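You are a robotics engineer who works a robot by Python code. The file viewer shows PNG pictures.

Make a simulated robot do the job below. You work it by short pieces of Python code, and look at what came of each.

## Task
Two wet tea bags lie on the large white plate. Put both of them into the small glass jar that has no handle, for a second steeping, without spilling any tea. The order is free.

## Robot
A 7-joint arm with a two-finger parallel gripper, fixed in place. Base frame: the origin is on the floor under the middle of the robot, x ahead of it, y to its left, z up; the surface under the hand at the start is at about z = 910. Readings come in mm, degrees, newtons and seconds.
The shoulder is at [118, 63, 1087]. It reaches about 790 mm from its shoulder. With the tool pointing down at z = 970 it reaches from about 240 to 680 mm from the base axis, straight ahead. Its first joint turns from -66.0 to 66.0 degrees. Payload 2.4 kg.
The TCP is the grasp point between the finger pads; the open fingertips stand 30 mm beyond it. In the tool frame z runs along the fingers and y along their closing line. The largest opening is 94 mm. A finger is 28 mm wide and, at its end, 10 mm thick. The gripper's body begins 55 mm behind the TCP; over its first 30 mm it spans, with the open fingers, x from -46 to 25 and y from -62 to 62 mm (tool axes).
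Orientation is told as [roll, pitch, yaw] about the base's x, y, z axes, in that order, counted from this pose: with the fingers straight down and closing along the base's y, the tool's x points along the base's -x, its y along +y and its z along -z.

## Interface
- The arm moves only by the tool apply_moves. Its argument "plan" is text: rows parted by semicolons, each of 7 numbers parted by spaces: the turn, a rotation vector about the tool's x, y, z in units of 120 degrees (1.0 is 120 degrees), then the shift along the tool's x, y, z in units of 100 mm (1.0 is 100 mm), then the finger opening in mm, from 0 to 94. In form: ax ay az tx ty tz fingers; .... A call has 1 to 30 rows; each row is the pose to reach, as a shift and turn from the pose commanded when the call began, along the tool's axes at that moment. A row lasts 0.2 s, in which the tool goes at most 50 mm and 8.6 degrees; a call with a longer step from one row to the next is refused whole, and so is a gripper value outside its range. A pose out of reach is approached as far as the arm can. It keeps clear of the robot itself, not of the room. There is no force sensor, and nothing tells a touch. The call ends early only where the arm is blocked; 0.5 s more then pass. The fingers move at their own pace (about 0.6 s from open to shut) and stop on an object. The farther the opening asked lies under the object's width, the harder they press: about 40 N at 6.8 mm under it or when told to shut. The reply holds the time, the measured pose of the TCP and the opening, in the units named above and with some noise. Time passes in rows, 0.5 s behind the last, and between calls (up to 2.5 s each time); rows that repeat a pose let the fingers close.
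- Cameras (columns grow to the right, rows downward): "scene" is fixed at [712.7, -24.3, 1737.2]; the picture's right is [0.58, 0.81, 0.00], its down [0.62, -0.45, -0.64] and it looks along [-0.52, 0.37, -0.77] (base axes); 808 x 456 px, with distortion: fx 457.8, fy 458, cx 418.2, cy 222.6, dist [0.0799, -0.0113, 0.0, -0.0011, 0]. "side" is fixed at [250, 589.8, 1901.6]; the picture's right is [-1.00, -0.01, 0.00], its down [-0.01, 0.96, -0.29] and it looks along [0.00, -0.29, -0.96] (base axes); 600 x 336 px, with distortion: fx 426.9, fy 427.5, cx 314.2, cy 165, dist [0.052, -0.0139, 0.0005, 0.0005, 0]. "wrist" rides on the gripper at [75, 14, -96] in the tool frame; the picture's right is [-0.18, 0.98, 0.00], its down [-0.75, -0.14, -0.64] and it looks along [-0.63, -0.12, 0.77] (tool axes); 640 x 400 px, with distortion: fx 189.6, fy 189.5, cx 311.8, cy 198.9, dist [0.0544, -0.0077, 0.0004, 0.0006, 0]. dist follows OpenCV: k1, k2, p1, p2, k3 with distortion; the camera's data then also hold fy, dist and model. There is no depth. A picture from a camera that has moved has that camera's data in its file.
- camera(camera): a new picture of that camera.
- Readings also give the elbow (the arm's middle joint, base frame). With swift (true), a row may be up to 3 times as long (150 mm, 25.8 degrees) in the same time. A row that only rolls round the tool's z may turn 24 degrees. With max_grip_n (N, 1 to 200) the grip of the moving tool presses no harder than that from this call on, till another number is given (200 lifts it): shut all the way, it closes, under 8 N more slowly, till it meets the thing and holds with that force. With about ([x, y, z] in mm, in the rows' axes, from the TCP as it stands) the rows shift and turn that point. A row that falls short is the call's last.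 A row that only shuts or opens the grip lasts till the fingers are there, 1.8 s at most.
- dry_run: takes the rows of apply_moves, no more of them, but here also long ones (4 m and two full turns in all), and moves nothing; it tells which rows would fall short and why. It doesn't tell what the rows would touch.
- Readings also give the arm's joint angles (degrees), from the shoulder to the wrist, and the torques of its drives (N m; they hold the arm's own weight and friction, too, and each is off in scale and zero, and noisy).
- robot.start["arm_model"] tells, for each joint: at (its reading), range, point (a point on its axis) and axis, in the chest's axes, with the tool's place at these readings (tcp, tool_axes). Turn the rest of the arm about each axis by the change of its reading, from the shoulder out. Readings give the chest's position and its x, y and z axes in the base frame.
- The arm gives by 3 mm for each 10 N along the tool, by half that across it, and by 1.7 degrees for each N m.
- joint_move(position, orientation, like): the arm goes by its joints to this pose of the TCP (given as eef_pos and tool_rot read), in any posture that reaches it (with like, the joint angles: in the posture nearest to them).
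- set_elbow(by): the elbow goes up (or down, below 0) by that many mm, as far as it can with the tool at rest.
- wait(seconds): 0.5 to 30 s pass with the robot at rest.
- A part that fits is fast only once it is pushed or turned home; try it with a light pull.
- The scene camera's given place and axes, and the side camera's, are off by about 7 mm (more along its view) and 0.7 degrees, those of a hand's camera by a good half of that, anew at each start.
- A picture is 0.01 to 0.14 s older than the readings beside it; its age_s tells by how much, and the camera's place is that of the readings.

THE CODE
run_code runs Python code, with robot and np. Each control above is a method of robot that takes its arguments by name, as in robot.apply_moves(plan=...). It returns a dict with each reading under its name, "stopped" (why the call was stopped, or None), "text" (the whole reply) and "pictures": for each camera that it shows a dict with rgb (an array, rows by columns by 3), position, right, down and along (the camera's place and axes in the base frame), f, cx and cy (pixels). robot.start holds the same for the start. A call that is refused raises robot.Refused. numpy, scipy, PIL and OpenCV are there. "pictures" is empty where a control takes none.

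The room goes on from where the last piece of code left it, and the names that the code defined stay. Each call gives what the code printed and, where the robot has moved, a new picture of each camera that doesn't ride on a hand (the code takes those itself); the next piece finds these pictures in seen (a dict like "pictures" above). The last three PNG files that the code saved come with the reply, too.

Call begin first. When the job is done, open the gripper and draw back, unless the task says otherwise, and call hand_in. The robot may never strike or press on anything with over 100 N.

Request:
begin()

```text
The code runs in /workdir/runs/start0.
time: 0.0
eef_pos: [287.2, 244.1, 1339.1]
tool_rot: [0.0, 0.1, -0.1]
width: 93.9
joint angles: [-27.9, -19.1, -3.7, 71.8, 0.0, 111.9, 47.0]
joint torques: [0.04, -0.22, -4.94, -2.67, 0.05, 0.02, -0.04]
elbow: [124.7, 68.3, 1411.6]
chest position: [0.6, -0.3, 1119.8]
chest axes: [[1.0, 0.0, 0.0], [0.0, 1.0, 0.0], [0.0, 0.0, 1.0]]
at 0 s; pictures: scene, side
```

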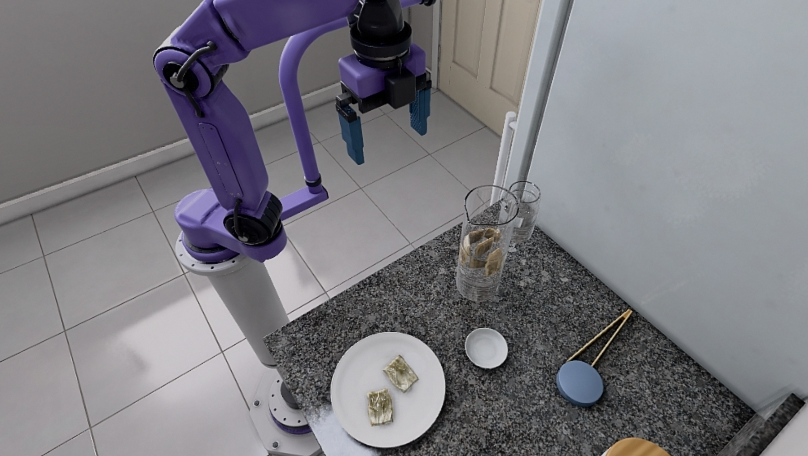

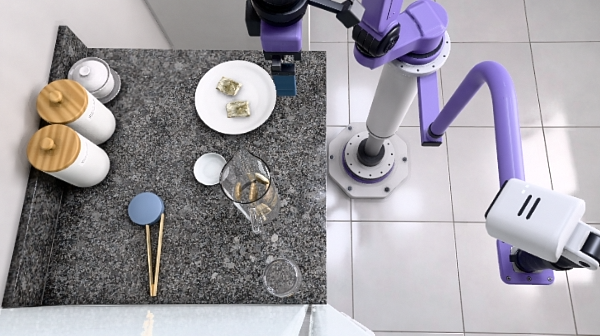

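```python
from PIL import Image
import cv2, json
print(robot.start.keys())
print(robot.start['arm_model'])
for k,v in robot.start['pictures'].items():
    print(k,{a:b for a,b in v.items() if a!='rgb'})
def save(p,name,scale=2,crop=None):
    im=Image.fromarray(p['rgb'] if isinstance(p,dict) else p)
    if crop: im=im.crop(crop)
    im=im.resize((int(im.width*scale),int(im.height*scale)),Image.LANCZOS)
    im.save(name)
r=robot.camera(camera='wrist')
print(r['text'])
w=r['pictures']['wrist']
print({a:b for a,b in w.items() if a!='rgb'})
save(w,'w.png',2)
save(robot.start['pictures']['scene'],'s.png',3,(280,150,680,456))
save(robot.start['pictures']['side'],'d.png',4,(100,30,380,336))
```

```text
dict_keys(['stopped', 'text', 'time', 'eef_pos', 'tool_rot', 'width', 'joint angles', 'joint torques', 'elbow', 'chest position', 'chest axes', 'pictures', 'arm_model'])
{'at': [-27.89, -19.1, -3.69, 71.82, -0.01, 111.87, 46.99], 'range': [[-64.0, 64.0], [-129.0, 129.0], [-84.0, 118.0], [2.0, 147.0], [-164.0, 164.0], [-115.0, 115.0], [-172.0, 172.0]], 'point': [[0.0, 0.0, -113.0], [118.4, 62.7, -33.0], [118.4, 62.7, 0.0], [123.7, 68.3, 292.3], [171.4, 119.5, 348.9], [287.1, 243.5, 417.0], [287.1, 243.5, 354.0]], 'axis': [[0.0, 0.0, -1.0], [0.0, 0.0, -1.0], [-0.7312, 0.6821, 0.0], [-0.7312, 0.6821, 0.0], [0.633, 0.6786, 0.3725], [-0.7312, 0.6822, -0.0001], [0.0, -0.0001, -1.0]], 'slides': [False, False, False, False, False, False, False], 'tcp': [287.1, 243.5, 219.0], 'tool_axes': [[-1.0, 0.0, 0.0], [0.0, 1.0, -0.0001], [0.0, -0.0001, -1.0]]}
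scene {'position': array([ 712.7,  -24.3, 1737.2]), 'right': array([0.583 , 0.8125, 0.    ]), 'down': array([ 0.6233, -0.4473, -0.6414]), 'along': array([-0.5211,  0.374 , -0.7672]), 'f': 457.8, 'cx': 418.2, 'cy': 222.6, 'fy': 458.0, 'dist': array([ 0.0799, -0.0113,  0.    , -0.0011,  0.    ]), 'model': 'radial', 'age_s': 0.044}
wrist {'position': array([ 212. ,  258.7, 1436.2]), 'right': array([1.849e-01, 9.828e-01, 6.000e-04]), 'down': array([ 0.7536, -0.1422,  0.6419]), 'along': array([ 0.6309, -0.1182, -0.7669]), 'f': 189.6, 'cx': 311.8, 'cy': 198.9, 'fy': 189.5, 'dist': array([ 0.0544, -0.0077,  0.0004,  0.0006,  0.    ]), 'model': 'radial', 'age_s': 0.047}
side {'position': array([ 250. ,  589.8, 1901.6]), 'right': array([-1.    , -0.0054,  0.    ]), 'down': array([-0.0052,  0.9584, -0.2855]), 'along': array([ 0.0016, -0.2855, -0.9584]), 'f': 426.9, 'cx': 314.2, 'cy': 165.0, 'fy': 427.5, 'dist': array([ 0.052 , -0.0139,  0.0005,  0.0005,  0.    ]), 'model': 'radial', 'age_s': 0.036}
taken
{'position': array([ 212. ,  258.7, 1436.2]), 'right': array([1.850e-01, 9.828e-01, 6.000e-04]), 'down': array([ 0.7535, -0.1422,  0.6419]), 'along': array([ 0.6309, -0.1182, -0.7668]), 'f': 189.6, 'cx': 311.8, 'cy': 198.9, 'fy': 189.5, 'dist': array([ 0.0544, -0.0077,  0.0004,  0.0006,  0.    ]), 'model': 'radial', 'age_s': 0.034}
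at 3 s; pictures: w.png, s.png, d.png
```

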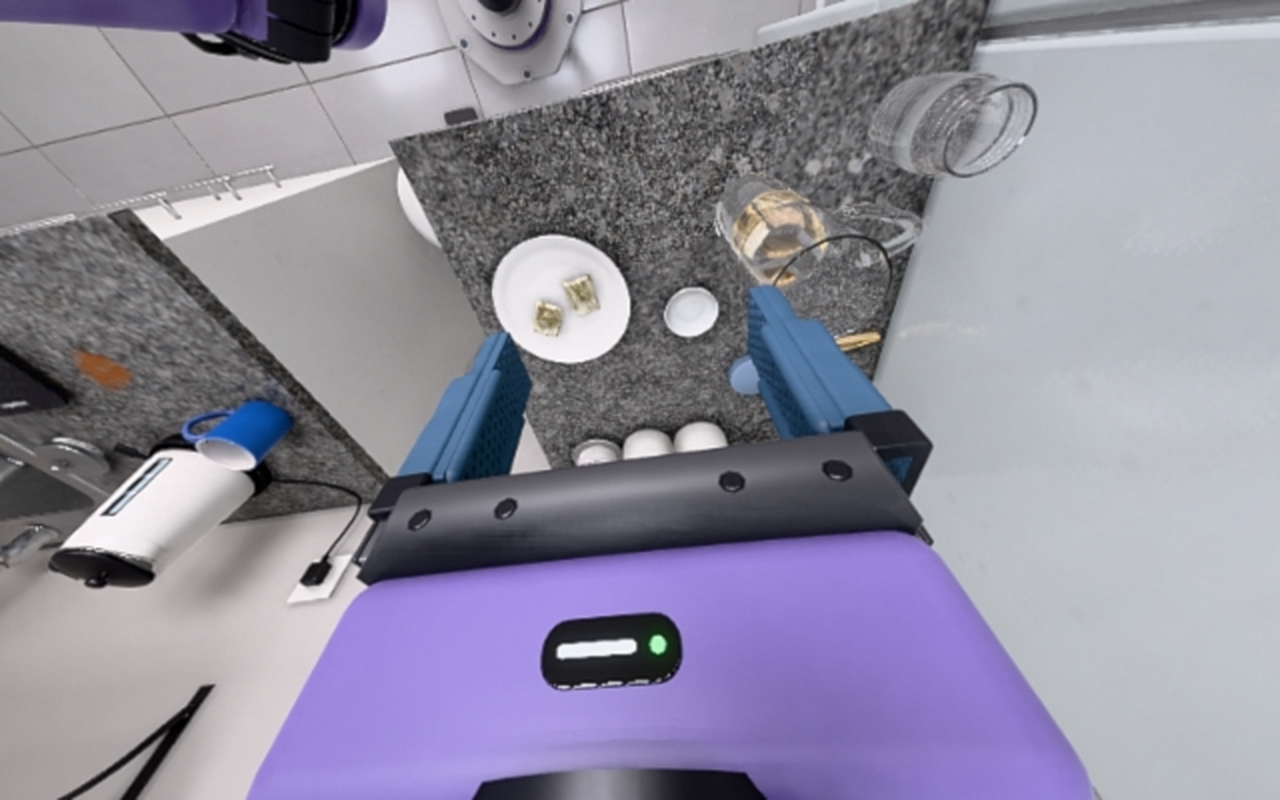

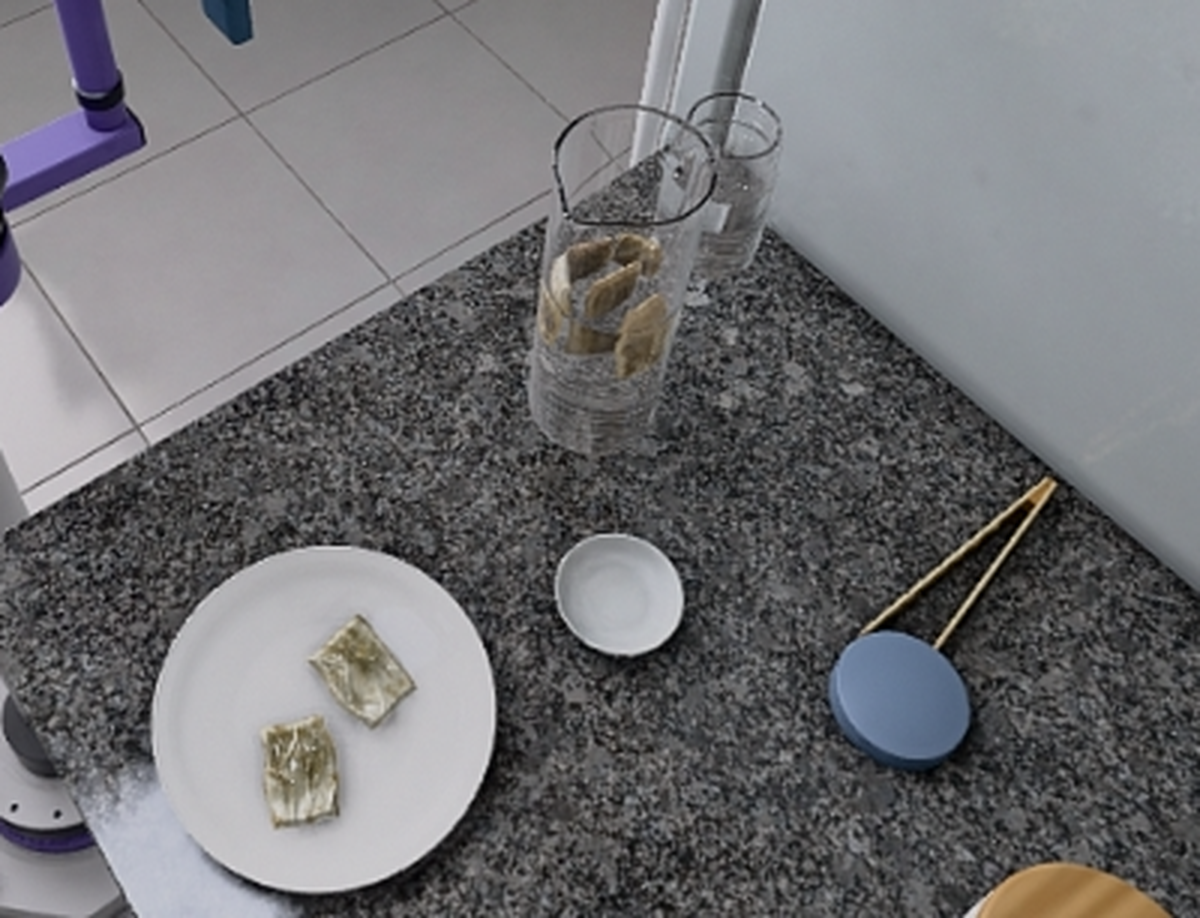

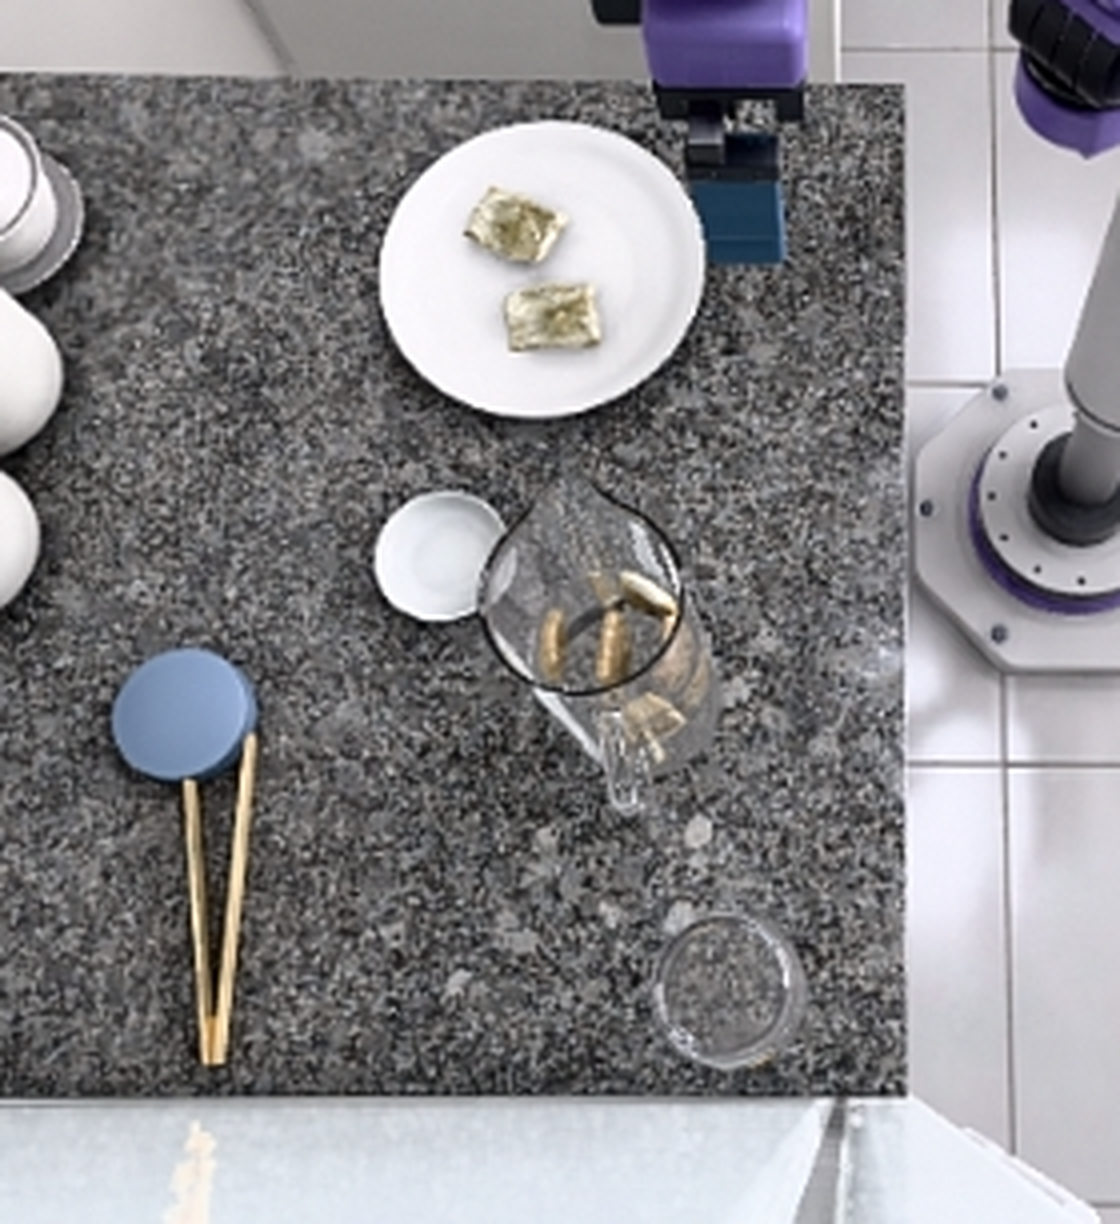

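```python
from scipy.spatial.transform import Rotation as Rot
def K(p): return np.array([[p['f'],0,p['cx']],[0,p['fy'],p['cy']],[0,0,1.]])
def Rc(p): return np.array([p['right'],p['down'],p['along']],float).T
def ray(p,uv):
    n=cv2.undistortPointsIter(np.array([[uv]],float),K(p),np.array(p['dist'],float),None,None,(3,100,1e-9))[0,0]
    d=Rc(p)@np.array([n[0],n[1],1.]); return np.array(p['position'],float),d/np.linalg.norm(d)
def onz(p,uv,z):
    o,d=ray(p,uv); return o+d*(z-o[2])/d[2]
def proj(p,X):
    X=np.atleast_2d(np.array(X,float)); c=(X-p['position'])@Rc(p)
    return cv2.projectPoints(c,np.zeros(3),np.zeros(3),K(p),np.array(p['dist'],float))[0][:,0]
def tri(*a):
    A=np.zeros((3,3));b=np.zeros(3);rs=[]
    for p,uv in a:
        o,d=ray(p,uv);M=np.eye(3)-np.outer(d,d);A+=M;b+=M@o;rs.append((o,M))
    X=np.linalg.solve(A,b); return X.round(1),[round(float(np.linalg.norm(M@(X-o))),1) for o,M in rs]
S=robot.start['pictures']['scene'];D=robot.start['pictures']['side'];W0=w
s=lambda u,v:(280+u/3-.33,150+v/3-.33); d=lambda u,v:(100+u/4-.375,30+v/4-.375); ww=lambda u,v:(u/2-.25,v/2-.25)
print('bagA',tri((S,s(362,670)),(D,d(552,317)),(W0,ww(581,295))))
print('bagB',tri((S,s(300,772)),(D,d(516,226)),(W0,ww(547,319))))
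print('dish',tri((S,s(619,594)),(D,d(443,556)),(W0,ww(691,311))))
print('plate',tri((S,s(324,718)),(D,d(542,269)),(W0,ww(561,298))))
print('jar rim',tri((S,s(733,125)),(D,d(722,990)),(W0,ww(990,129))))
print('pitcher rim',tri((S,s(636,164)),(D,d(580,600))))
print('tongs',tri((S,s(1050,482)),(D,d(213,1063)),(W0,ww(879,338))))
print('fridge bottom',onz(D,d(400,1098),910),onz(D,d(900,1098),910),onz(S,s(780,232),910),onz(S,s(1190,580),910))
save(S,'s.png',8,(450,165,560,310))
save(D,'d.png',10,(245,240,335,320))
save(W0,'w.png',6,(340,10,540,170))
```

```text
bagA (array([435.4, 148.9, 919.2]), [11.4, 8.7, 4.9])
bagB (array([462.9,  87.2, 918.3]), [11.3, 7.3, 5.9])
dish (array([489.5, 304.9, 922.7]), [10.0, 9.9, 3.2])
plate (array([442.4, 115. , 910. ]), [10.3, 10.8, 7.4])
jar rim (array([ 308.3,  552.5, 1037.9]), [11.5, 11.8, 3.1])
pitcher rim (array([ 367.9,  389.6, 1158.2]), [10.6, 10.6])
tongs (array([592.5, 589. , 918.5]), [9.5, 10.7, 1.9])
fridge bottom [501.16178232 613.45232661 910.        ] [227.05642899 612.88393433 910.        ] [326.38097544 600.70377682 910.        ] [676.23446067 602.71678119 910.        ]
at 3 s; pictures: s.png, d.png, w.png
```

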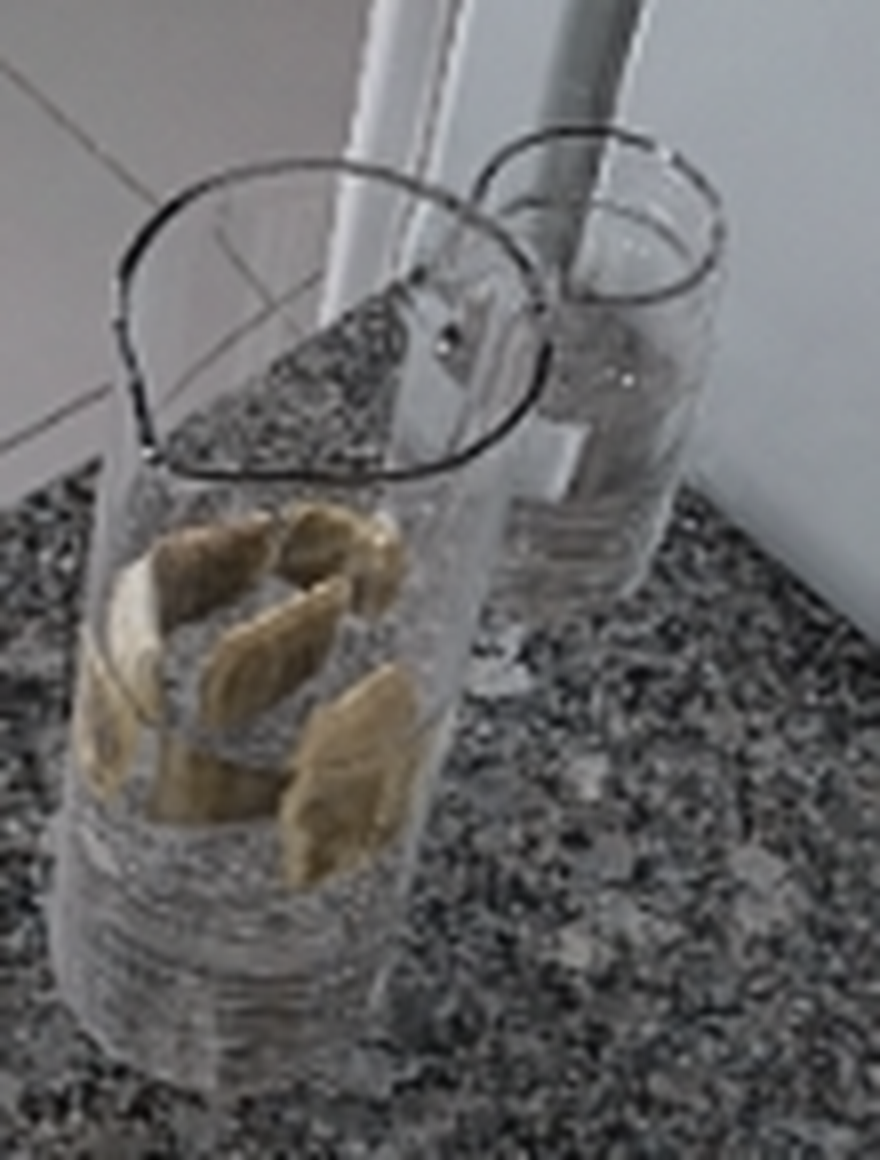

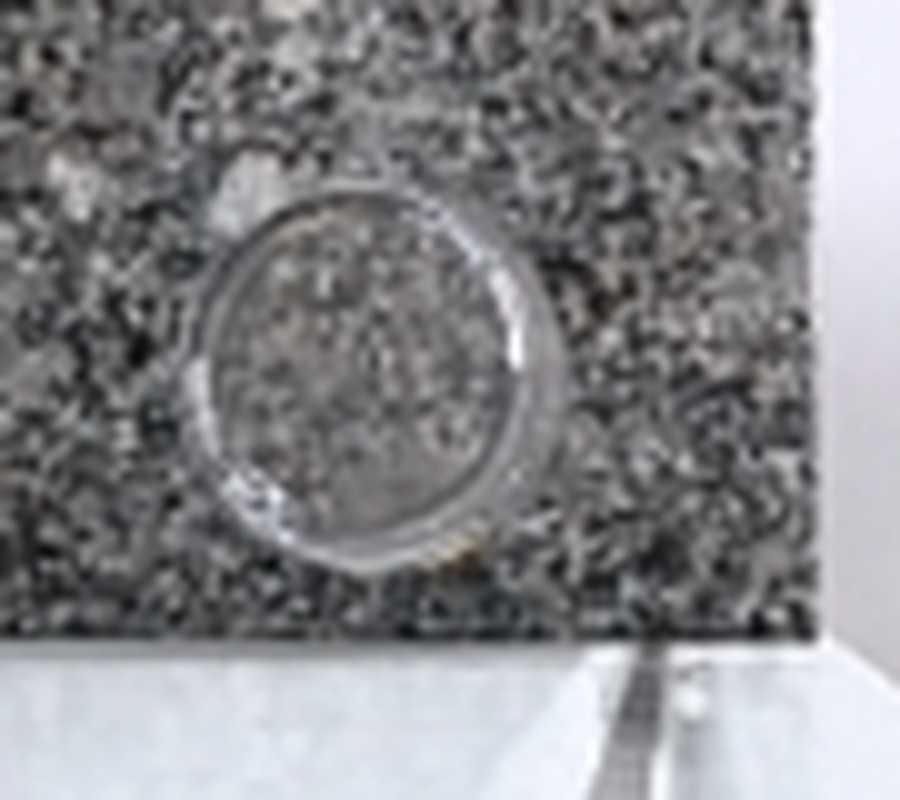

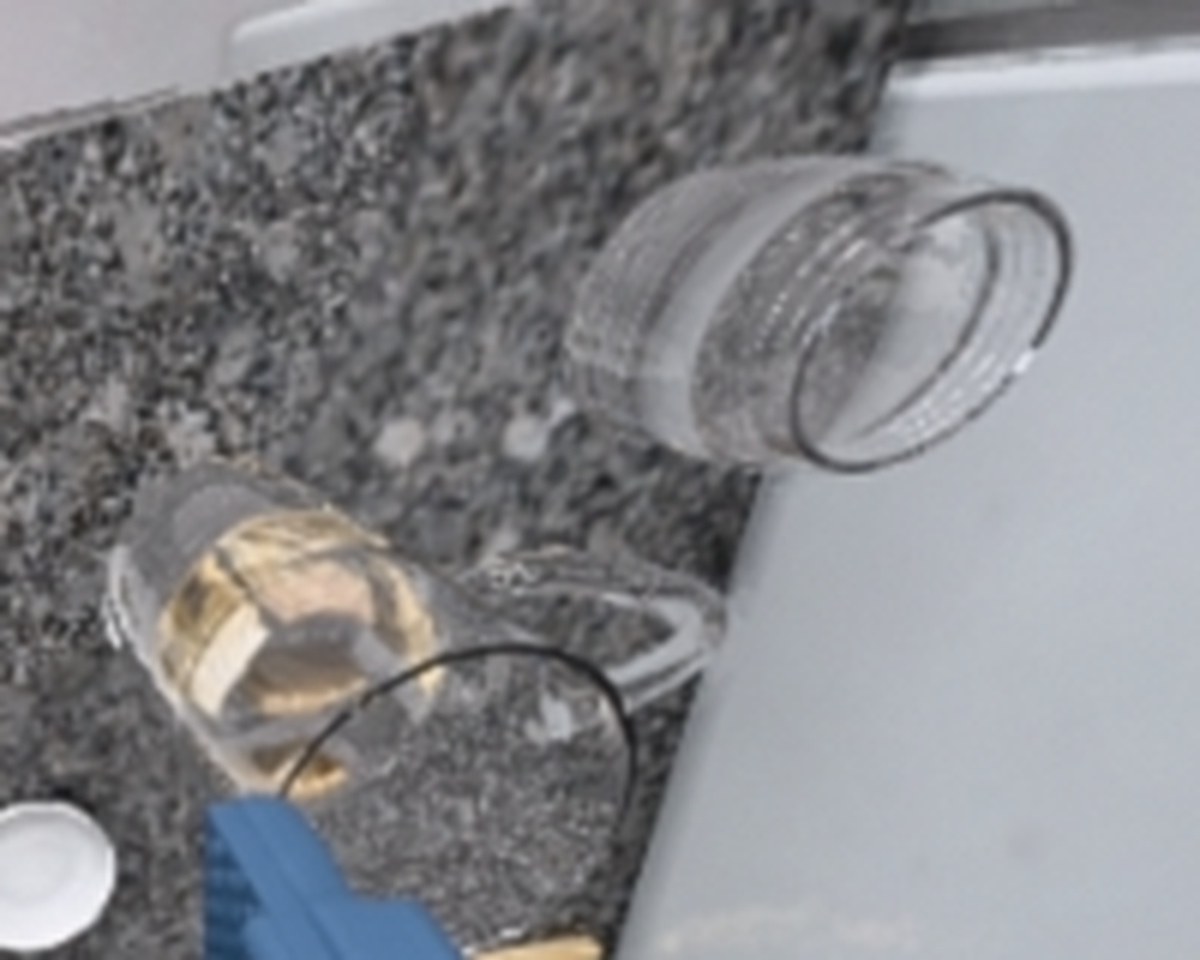

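```python
R0=np.diag([-1.,1,-1])
def RPY(r,p,y): return Rot.from_euler('xyz',[r,p,y],degrees=True).as_matrix()@R0
def toRPY(R): return Rot.from_matrix(R@R0.T).as_euler('xyz',degrees=True)
cmd={'p':np.array([287.1,243.8,1339.0]),'R':RPY(0,0,0),'g':94.}
last={}
def rows_for(way,step=30,astep=6,g=None,ease=True):
    p0,Rs=cmd['p'],cmd['R']; pp,Rp=p0,Rs; rows=[]; g=cmd['g'] if g is None else g
    for (p,R) in way:
        p=np.array(p,float); rv=Rot.from_matrix(Rp.T@R).as_rotvec()
        n=max(1,int(np.ceil(max(np.linalg.norm(p-pp)/step,np.degrees(np.linalg.norm(rv))/astep)*(1.35 if ease else 1))))
        for i in range(1,n+1):
            t=i/n
            if ease: t=0.4*t+0.6*(3*t*t-2*t**3)
            pi=pp+(p-pp)*t; Ri=Rp@Rot.from_rotvec(rv*t).as_matrix(); rows.append((pi,Ri,g))
        pp,Rp=p,R
    return rows
def plan_of(rows):
    p0,Rs=cmd['p'],cmd['R'];out=[]
    for p,R,g in rows:
        a=np.degrees(Rot.from_matrix(Rs.T@R).as_rotvec())/120; t=Rs.T@(p-p0)/100
        out.append(' '.join('%.5f'%x for x in list(a)+list(t))+' %.1f'%g)
    return '; '.join(out)
def show(r):
    print('t',r['time'],'pos',r['eef_pos'],'rot',r['tool_rot'],'w',r['width'],'stopped',r['stopped'],'| cmd',cmd['p'].round(1),toRPY(cmd['R']).round(1),'\n   q',r['joint angles'],'tau',r['joint torques'],'elbow',r['elbow'])
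def run(rows,quiet=False,**kw):
    global last
    for i in range(0,len(rows),30):
        ch=rows[i:i+30]
        r=robot.apply_moves(plan=plan_of(ch),**kw); last=r
        cmd['p'],cmd['R'],cmd['g']=ch[-1][0].copy(),ch[-1][1].copy(),ch[-1][2]
        if r['stopped'] or np.linalg.norm(np.array(r['eef_pos'])-cmd['p'])>8:
            show(r);print(r['text']); raise RuntimeError('fell short')
    if not quiet: show(r)
    return r
def go(p,R=None,step=30,astep=6,g=None,quiet=False,**kw):
    return run(rows_for([(p,cmd['R'] if R is None else R)],step,astep,g),quiet,**kw)
def grip(g,n=3,**kw): return run([(cmd['p'],cmd['R'],g)]*n,**kw)
def dry(way):
    r=robot.dry_run(plan=plan_of([(np.array(p,float),R,cmd['g']) for p,R in way])); print(r['text']); return r
shots=[]
def wrist(name=None,scale=2,crop=None):
    r=robot.camera(camera='wrist'); p=r['pictures']['wrist']; p['cmdp']=cmd['p'].copy(); p['cmdR']=cmd['R'].copy(); shots.append(p)
    if name: save(p,name,scale,crop)
    return p
go([380,150,1250])
W1=wrist()
go([440,118,1060])
W2=wrist('w.png')
```

```text
t 7.0 pos [379.8, 150.1, 1250.1] rot [0.0, 0.2, -0.1] w 93.9 stopped None | cmd [ 380.  150. 1250.] [0. 0. 0.] 
   q [-10.9, -15.9, -3.3, 91.3, 0.1, 92.1, 26.7] tau [0.19, -0.13, -5.89, -3.0, -0.07, -0.05, -0.05] elbow [140.7, 30.0, 1410.5]
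t 9.4 pos [440.6, 116.5, 1059.3] rot [0.0, 0.1, -0.1] w 93.9 stopped None | cmd [ 440.  118. 1060.] [0. 0. 0.] 
   q [-4.7, -14.3, 13.4, 113.3, 0.0, 53.3, 19.0] tau [-0.22, -0.3, -8.14, -2.42, -0.02, 0.0, 0.03] elbow [221.1, 40.1, 1396.2]
at 9 s; pictures: scene, side, w.png
```

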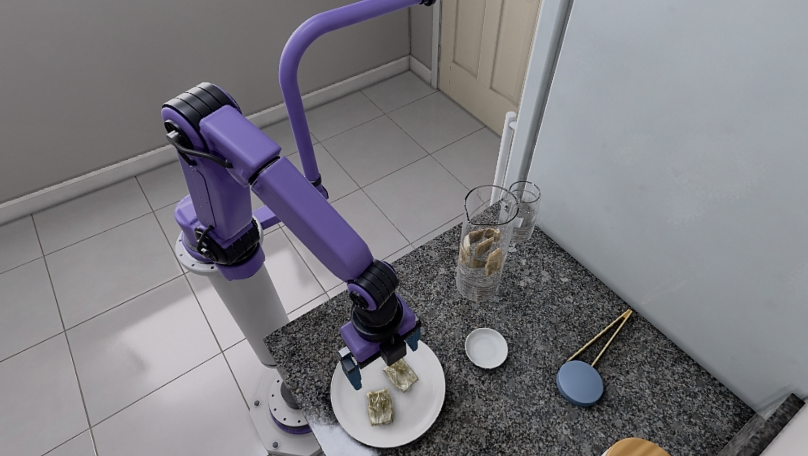

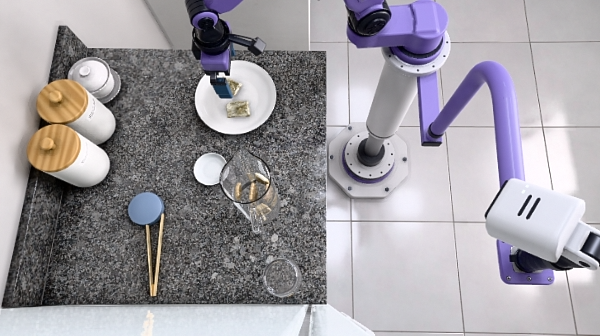

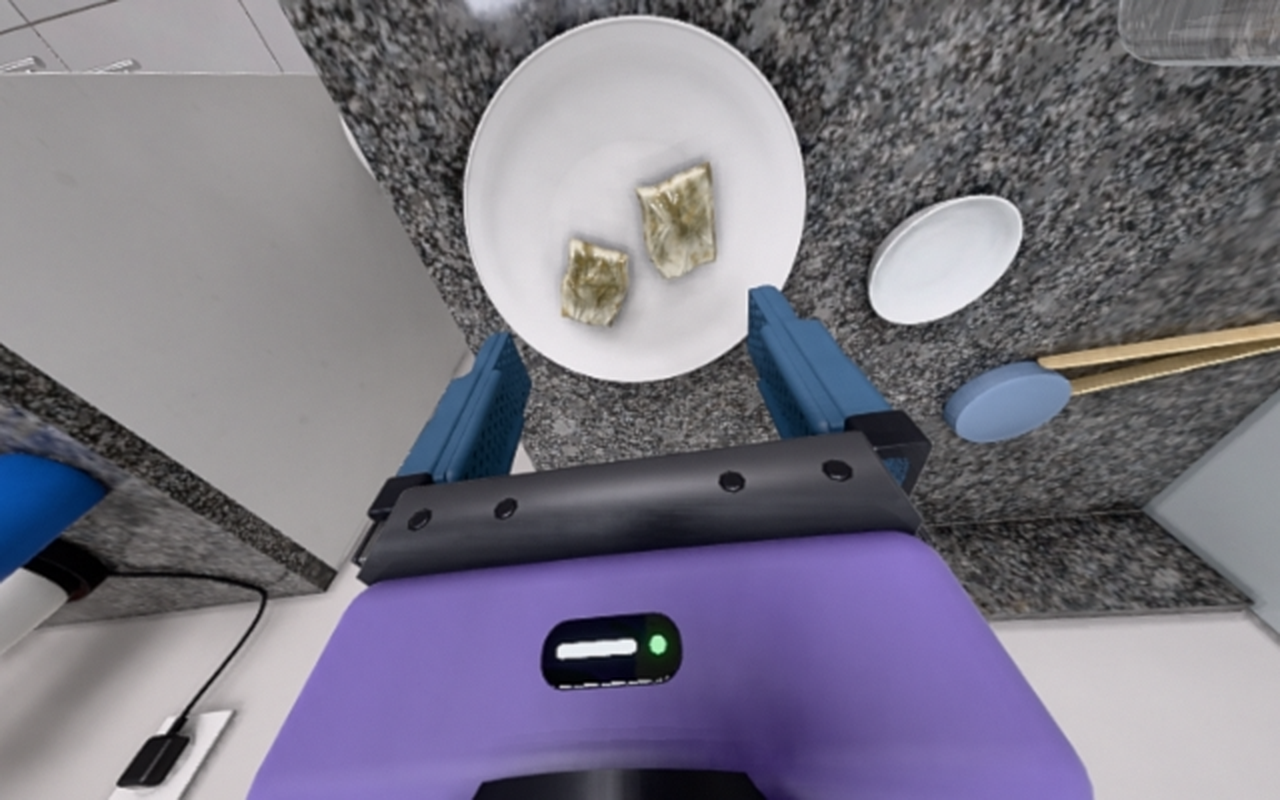

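```python
go([450,118,1000]); W3=wrist('w3.png',4,(200,30,440,220))
go([450,118,1010],RPY(0,0,50)); W4=wrist('w4.png',2)
go([450,118,1010],RPY(0,0,-50)); W5=wrist('w5.png',2)
go([480,118,1060],RPY(0,20,0)); W6=wrist()
go([440,140,1100],RPY(0,0,0)); W7=wrist()
```

```text
t 11.9 pos [449.0, 115.2, 999.3] rot [0.0, 0.2, -0.1] w 93.9 stopped None | cmd [ 450.  118. 1000.] [0. 0. 0.] 
   q [-4.5, -14.1, 22.0, 116.1, 0.0, 42.0, 18.6] tau [0.19, -0.21, -8.87, -2.06, 0.01, -0.01, -0.06] elbow [258.9, 53.0, 1378.0]
t 14.8 pos [448.6, 117.2, 1010.4] rot [0.0, -0.1, 49.9] w 93.9 stopped None | cmd [ 450.  118. 1010.] [ 0.  0. 50.] 
   q [1.4, -22.3, 21.2, 114.3, 0.0, 44.4, -29.0] tau [0.44, 0.12, -8.25, -2.63, 0.01, 0.1, -0.1] elbow [254.7, 41.3, 1383.4]
t 19.7 pos [450.4, 117.2, 1009.0] rot [0.0, 0.0, -49.9] w 93.9 stopped None | cmd [ 450.  118. 1010.] [  0.   0. -50.] 
   q [-11.6, -4.3, 20.5, 115.8, 0.1, 43.7, 65.8] tau [-0.2, -0.11, -8.82, -2.32, 0.02, 0.1, 0.01] elbow [252.2, 61.0, 1385.9]
t 22.8 pos [479.5, 119.7, 1060.1] rot [0.1, 19.7, 0.0] w 93.9 stopped None | cmd [ 480.  118. 1060.] [ 0. 20.  0.] 
   q [-5.0, -9.5, 32.1, 86.5, 5.0, 80.6, 12.8] tau [-0.28, -0.24, -10.68, -2.73, 0.14, 0.48, 0.01] elbow [306.8, 57.7, 1353.2]
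t 24.2 pos [439.9, 138.6, 1101.2] rot [0.0, 0.0, 0.0] w 93.9 stopped None | cmd [ 440.  140. 1100.] [-0.  0. -0.] 
   q [-8.1, -13.3, 10.8, 107.2, -0.1, 62.0, 21.5] tau [0.13, -0.18, -7.29, -3.13, 0.1, 0.12, -0.1] elbow [207.6, 47.8, 1400.3]
at 24 s; pictures: scene, side, w3.png, w4.png, w5.png
```

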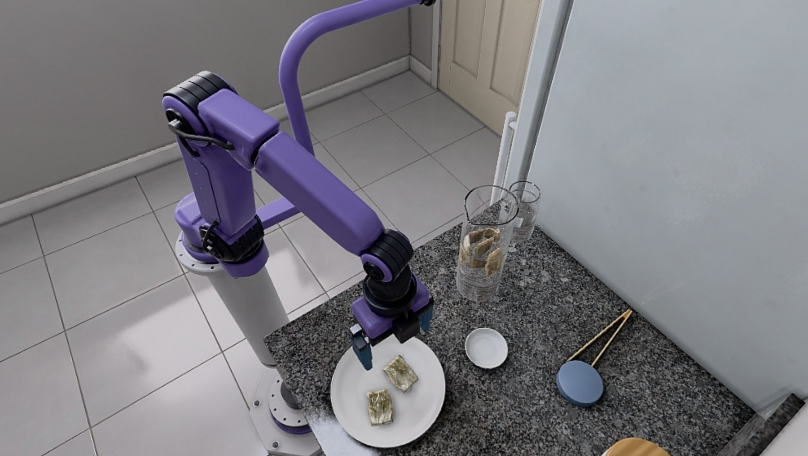

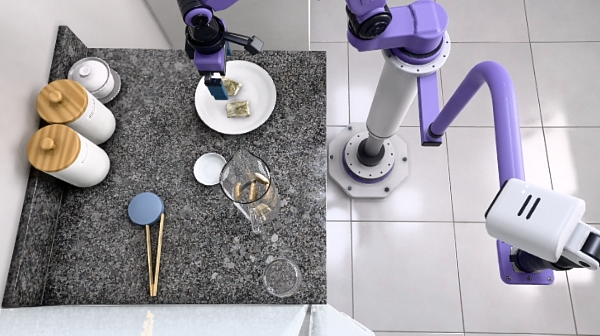

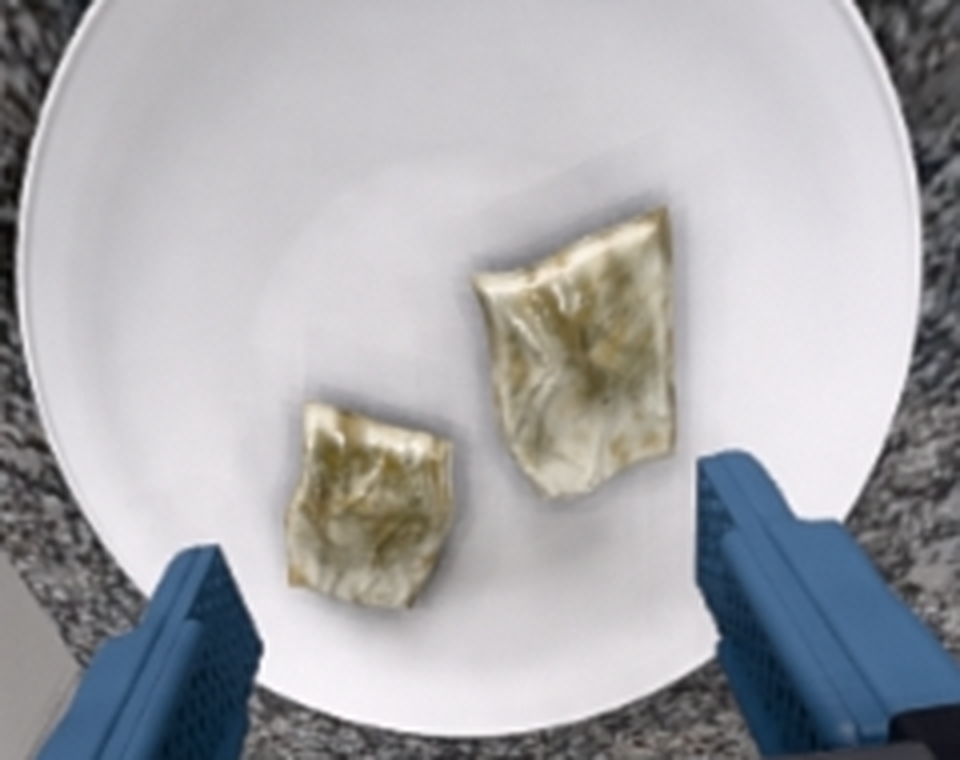

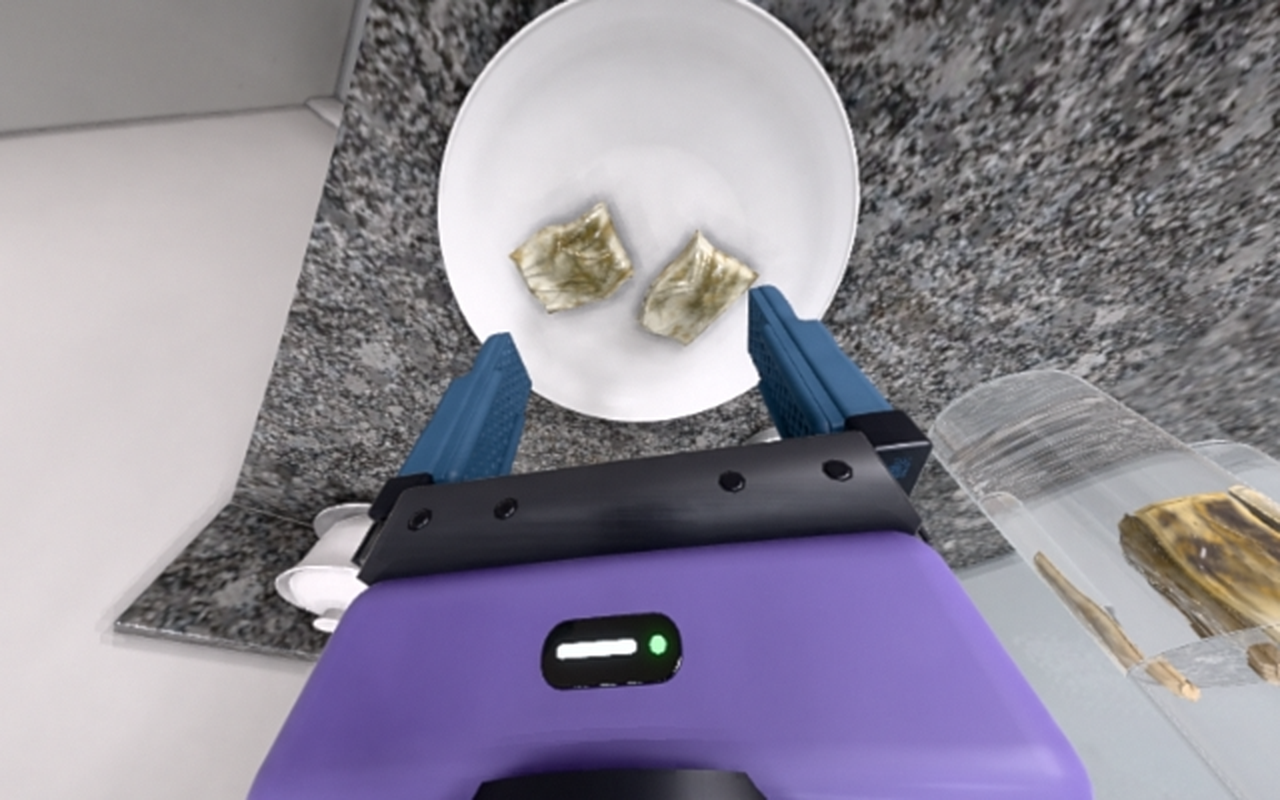

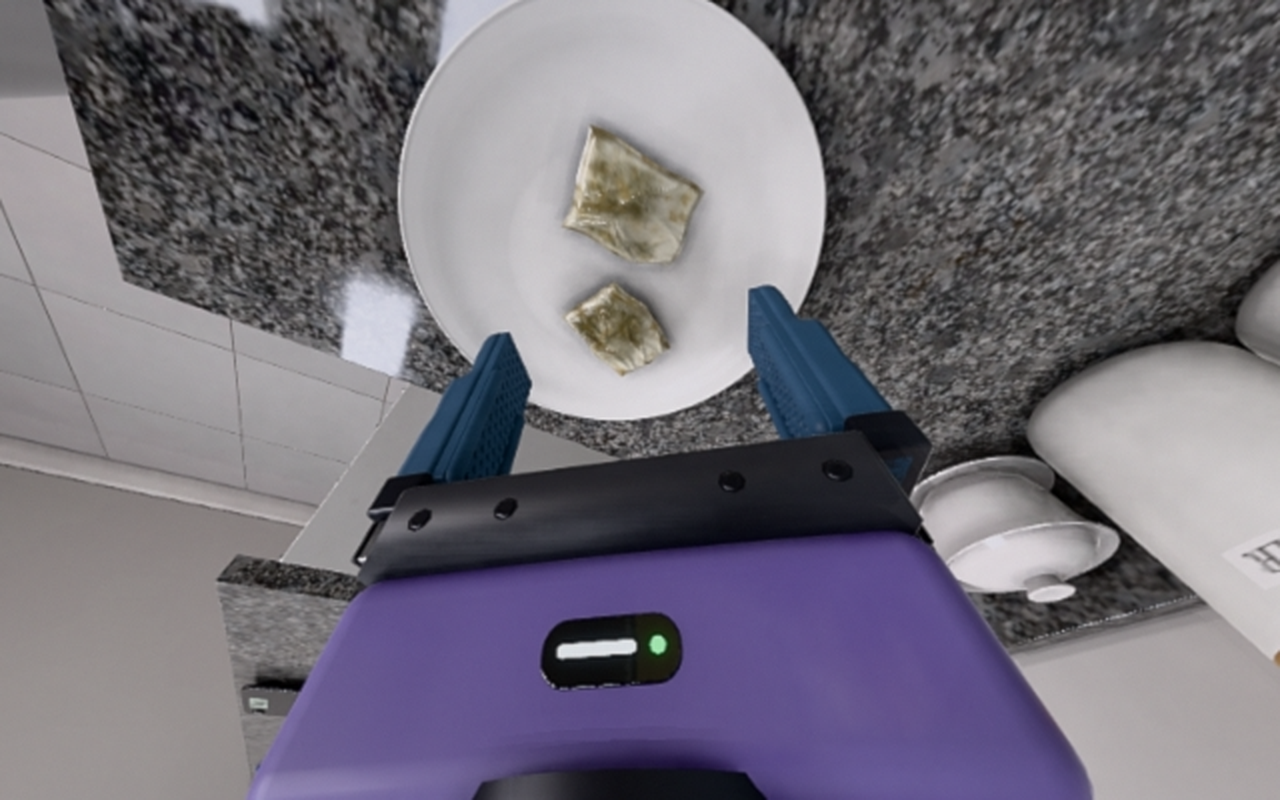

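```python
from scipy.optimize import least_squares
import itertools
X0,Y0,RES=200,-40,1.0
def rect(p,z=910,x0=X0,y0=Y0,nx=560,ny=680,res=RES,color=False):
    xs,ys=np.meshgrid(x0+np.arange(nx)*res,y0+np.arange(ny)*res,indexing='ij')
    P=np.stack([xs,ys,np.full_like(xs,z,dtype=float)],-1).reshape(-1,3)
    c=(P-p['position'])@Rc(p); x=c[:,0]/c[:,2];y=c[:,1]/c[:,2];r2=x*x+y*y;k=p['dist']
    f=1+k[0]*r2+k[1]*r2*r2
    u=p['f']*(x*f+2*k[2]*x*y+k[3]*(r2+2*x*x))+p['cx'];v=p['fy']*(y*f+k[2]*(r2+2*y*y)+2*k[3]*x*y)+p['cy']
    bad=(c[:,2]<=1)|(r2>3.6);u[bad]=-10;v[bad]=-10
    im=cv2.remap(p['rgb'],u.reshape(nx,ny).astype('f4'),v.reshape(nx,ny).astype('f4'),cv2.INTER_CUBIC)
    if color: return im
    m=np.ones(p['rgb'].shape[:2],'u1')
    hsv=cv2.cvtColor(cv2.GaussianBlur(p['rgb'],(0,0),2),cv2.COLOR_RGB2HSV)
    m[(hsv[...,1]>60)|(hsv[...,2]>170)]=0
    if p['f']<200: cv2.fillPoly(m,[np.array([[110,400],[175,280],[185,240],[265,228],[380,215],[470,200],[470,270],[560,400]])],0)
    mm=cv2.remap(m,u.reshape(nx,ny).astype('f4'),v.reshape(nx,ny).astype('f4'),cv2.INTER_NEAREST)
    g=cv2.cvtColor(im,cv2.COLOR_RGB2GRAY).astype('f4')
    g=cv2.GaussianBlur(g,(0,0),1.3)-cv2.GaussianBlur(g,(0,0),6)
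    return g,mm
def match(views,z=910,h=18,sr=28,thr=0.55):
    Rs=[rect(p,z) for p in views]; M=[]
    for i,j in itertools.combinations(range(len(views)),2):
        gi,mi=Rs[i];gj,mj=Rs[j];n=0
        for a in range(50,500,24):
            for b in range(50,630,24):
                if mi[a-h:a+h+1,b-h:b+h+1].mean()<0.97 or mj[a-h:a+h+1,b-h:b+h+1].mean()<0.9: continue
                if a-h-sr<0 or b-h-sr<0: continue
                c=cv2.matchTemplate(gj[a-h-sr:a+h+sr+1,b-h-sr:b+h+sr+1],gi[a-h:a+h+1,b-h:b+h+1],cv2.TM_CCOEFF_NORMED)
                _,mx,_,(lb,la)=cv2.minMaxLoc(c)
                if mx<thr or not(0<la<c.shape[0]-1 and 0<lb<c.shape[1]-1): continue
                da=.5*(c[la-1,lb]-c[la+1,lb])/(c[la-1,lb]-2*mx+c[la+1,lb]);db=.5*(c[la,lb-1]-c[la,lb+1])/(c[la,lb-1]-2*mx+c[la,lb+1])
                Pi=[X0+a,Y0+b,z];Pj=[X0+a+la+da-sr,Y0+b+lb+db-sr,z]
                M.append((i,j,(np.array(Pi)-views[i]['position'])@Rc(views[i]),(np.array(Pj)-views[j]['position'])@Rc(views[j])));n+=1
    return M
CP=np.array([75,14,-96.])
def corr(p,x):
    q=dict(p); R=Rc(p); Rn=R@Rot.from_rotvec(np.radians(x[3:6])).as_matrix()
    q['position']=np.array(p['position'])+R@x[:3]; q['right'],q['down'],q['along']=Rn.T; return q
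def calib(views,M):
    nW=len(views)-2
    I=np.array([m[0] for m in M]);J=np.array([m[1] for m in M]);A=np.array([m[2] for m in M]);B=np.array([m[3] for m in M])
    def vs(x): return [corr(views[0],x[0:6]),corr(views[1],x[6:12])]+[corr(v,x[12:18]+x[19+6*k:25+6*k]) for k,v in enumerate(views[2:])]
    def res(x):
        V=vs(x);O=np.array([v['position'] for v in V]);RR=np.array([Rc(v) for v in V]);z=910+x[18]
        def hit(I,A):
            d=np.einsum('nij,nj->ni',RR[I],A);return (O[I]+d*((z-O[I][:,2])/d[:,2])[:,None])[:,:2]
        e=(hit(I,A)-hit(J,B)).ravel()/1.0
        e=np.sign(e)*np.sqrt(np.log1p(e*e))
        pr=np.r_[x[0:3]/7,x[3:6]/.7,x[6:9]/7,x[9:12]/.7,x[12:15]/4,x[15:18]/.4,x[18]/5,(x[19:].reshape(-1,6)/[.5,.5,.5,.1,.1,.1]).ravel()]
        return np.r_[e,pr]
    x=np.zeros(19+6*nW); so=least_squares(res,x,max_nfev=60)
    e=np.abs(so.fun[:2*len(M)]);print('n',len(M),'median',np.median(e),'frac>1.5',(e>1.5).mean())
    sd=np.sqrt(np.diag(np.linalg.inv(so.jac.T@so.jac)))
    print('scene',so.x[:6].round(2),'side',so.x[6:12].round(2),'wrist',so.x[12:18].round(2),sd[12:18].round(2),'z',910+so.x[18],sd[18])
    return so.x,vs(so.x)
views=[S,D,W0,W1,W2,W3,W4,W5,W6,W7]
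M=match(views)
import collections; print(collections.Counter((m[0],m[1]) for m in M))
cx,V=calib(views,M)
print(cx[19:].reshape(-1,6).round(2))
```

```text
Counter({(1, 2): 204, (0, 1): 196, (0, 2): 155, (1, 3): 147, (2, 3): 140, (0, 3): 130, (3, 9): 108, (0, 9): 86, (1, 9): 80, (3, 4): 74, (4, 9): 69, (0, 8): 67, (0, 4): 65, (1, 6): 63, (2, 9): 63, (2, 6): 60, (3, 8): 60, (2, 7): 52, (8, 9): 51, (4, 8): 50, (3, 6): 46, (1, 4): 45, (1, 7): 45, (2, 4): 45, (3, 7): 43, (0, 6): 40, (2, 8): 36, (0, 7): 34, (1, 8): 31, (4, 5): 30, (5, 9): 27, (0, 5): 26, (3, 5): 26, (5, 8): 26, (2, 5): 18, (7, 9): 12, (1, 5): 11, (6, 9): 10, (6, 8): 5, (4, 6): 4, (4, 7): 3, (7, 8): 1})
n 2484 median 0.10860174136171197 frac>1.5 0.021739130434782608
scene [8.4  1.87 8.13 0.07 0.29 0.24] side [ 4.750e+00 -3.070e+00  1.039e+01  1.000e-02  1.500e-01  1.000e-02] wrist [ -2.23   1.17 -12.72  -0.09  -0.15   0.39] [0.53 1.01 1.23 0.05 0.09 0.11] z 910.745201983114 1.490855424747979
[[-0.42 -0.08  0.38 -0.04  0.05 -0.05]
 [ 0.42 -0.19 -1.01 -0.01  0.01  0.06]
 [ 0.14 -0.26  0.66  0.01 -0.02 -0.03]
 [-0.24 -0.57  0.42  0.04 -0.08 -0.01]
 [ 0.2   0.85 -0.66  0.03 -0.02  0.09]
 [ 0.21  0.27 -0.24 -0.04 -0.04 -0.  ]
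 [ 0.06  0.55 -0.45  0.07  0.06  0.01]
 [-0.41 -0.55  0.69 -0.07  0.04 -0.03]]
at 24 s; pictures: none, as the robot has not moved
```

```python
cS=lambda p:corr(p,cx[0:6]); cD=lambda p:corr(p,cx[6:12]); cW=lambda p:corr(p,cx[12:18])
def overlay(p,pts,name,scale=4,crop=None,cols=None,rad=2):
    crop=crop or (0,0,p['rgb'].shape[1],p['rgb'].shape[0])
    im=Image.fromarray(p['rgb']).crop(crop); im=np.array(im.resize((int(im.width*scale),int(im.height*scale)),Image.LANCZOS))
    for k,uvs in enumerate(pts):
        col=[(255,0,0),(0,255,0),(255,255,0),(0,255,255),(255,0,255)][k%5]
        for u,v in uvs: cv2.circle(im,(int(round((u-crop[0]+.5)*scale-.5)),int(round((v-crop[1]+.5)*scale-.5))),rad,col,-1)
    Image.fromarray(im).save(name)
tips=np.array([[x,y,30] for x in(-14,14) for y in(-57,-47,47,57)])
p=W3; T=np.array([449,115.2,999.3])+tips@RPY(0,.2,-.1).T
overlay(p,[proj(p,T),proj(cW(p),T)],'w.png',6,(220,120,420,230),rad=3)
ims=[rect(v,920,x0=390,y0=40,nx=480,ny=600,res=.25,color=True) for v in [V[0],V[1],V[5],V[6],V[7],V[8]]]
Image.fromarray(np.vstack([np.hstack(ims[:3]),np.hstack(ims[3:])])).save('r.png')
```

```text
at 24 s; pictures: w.png, r.png
```

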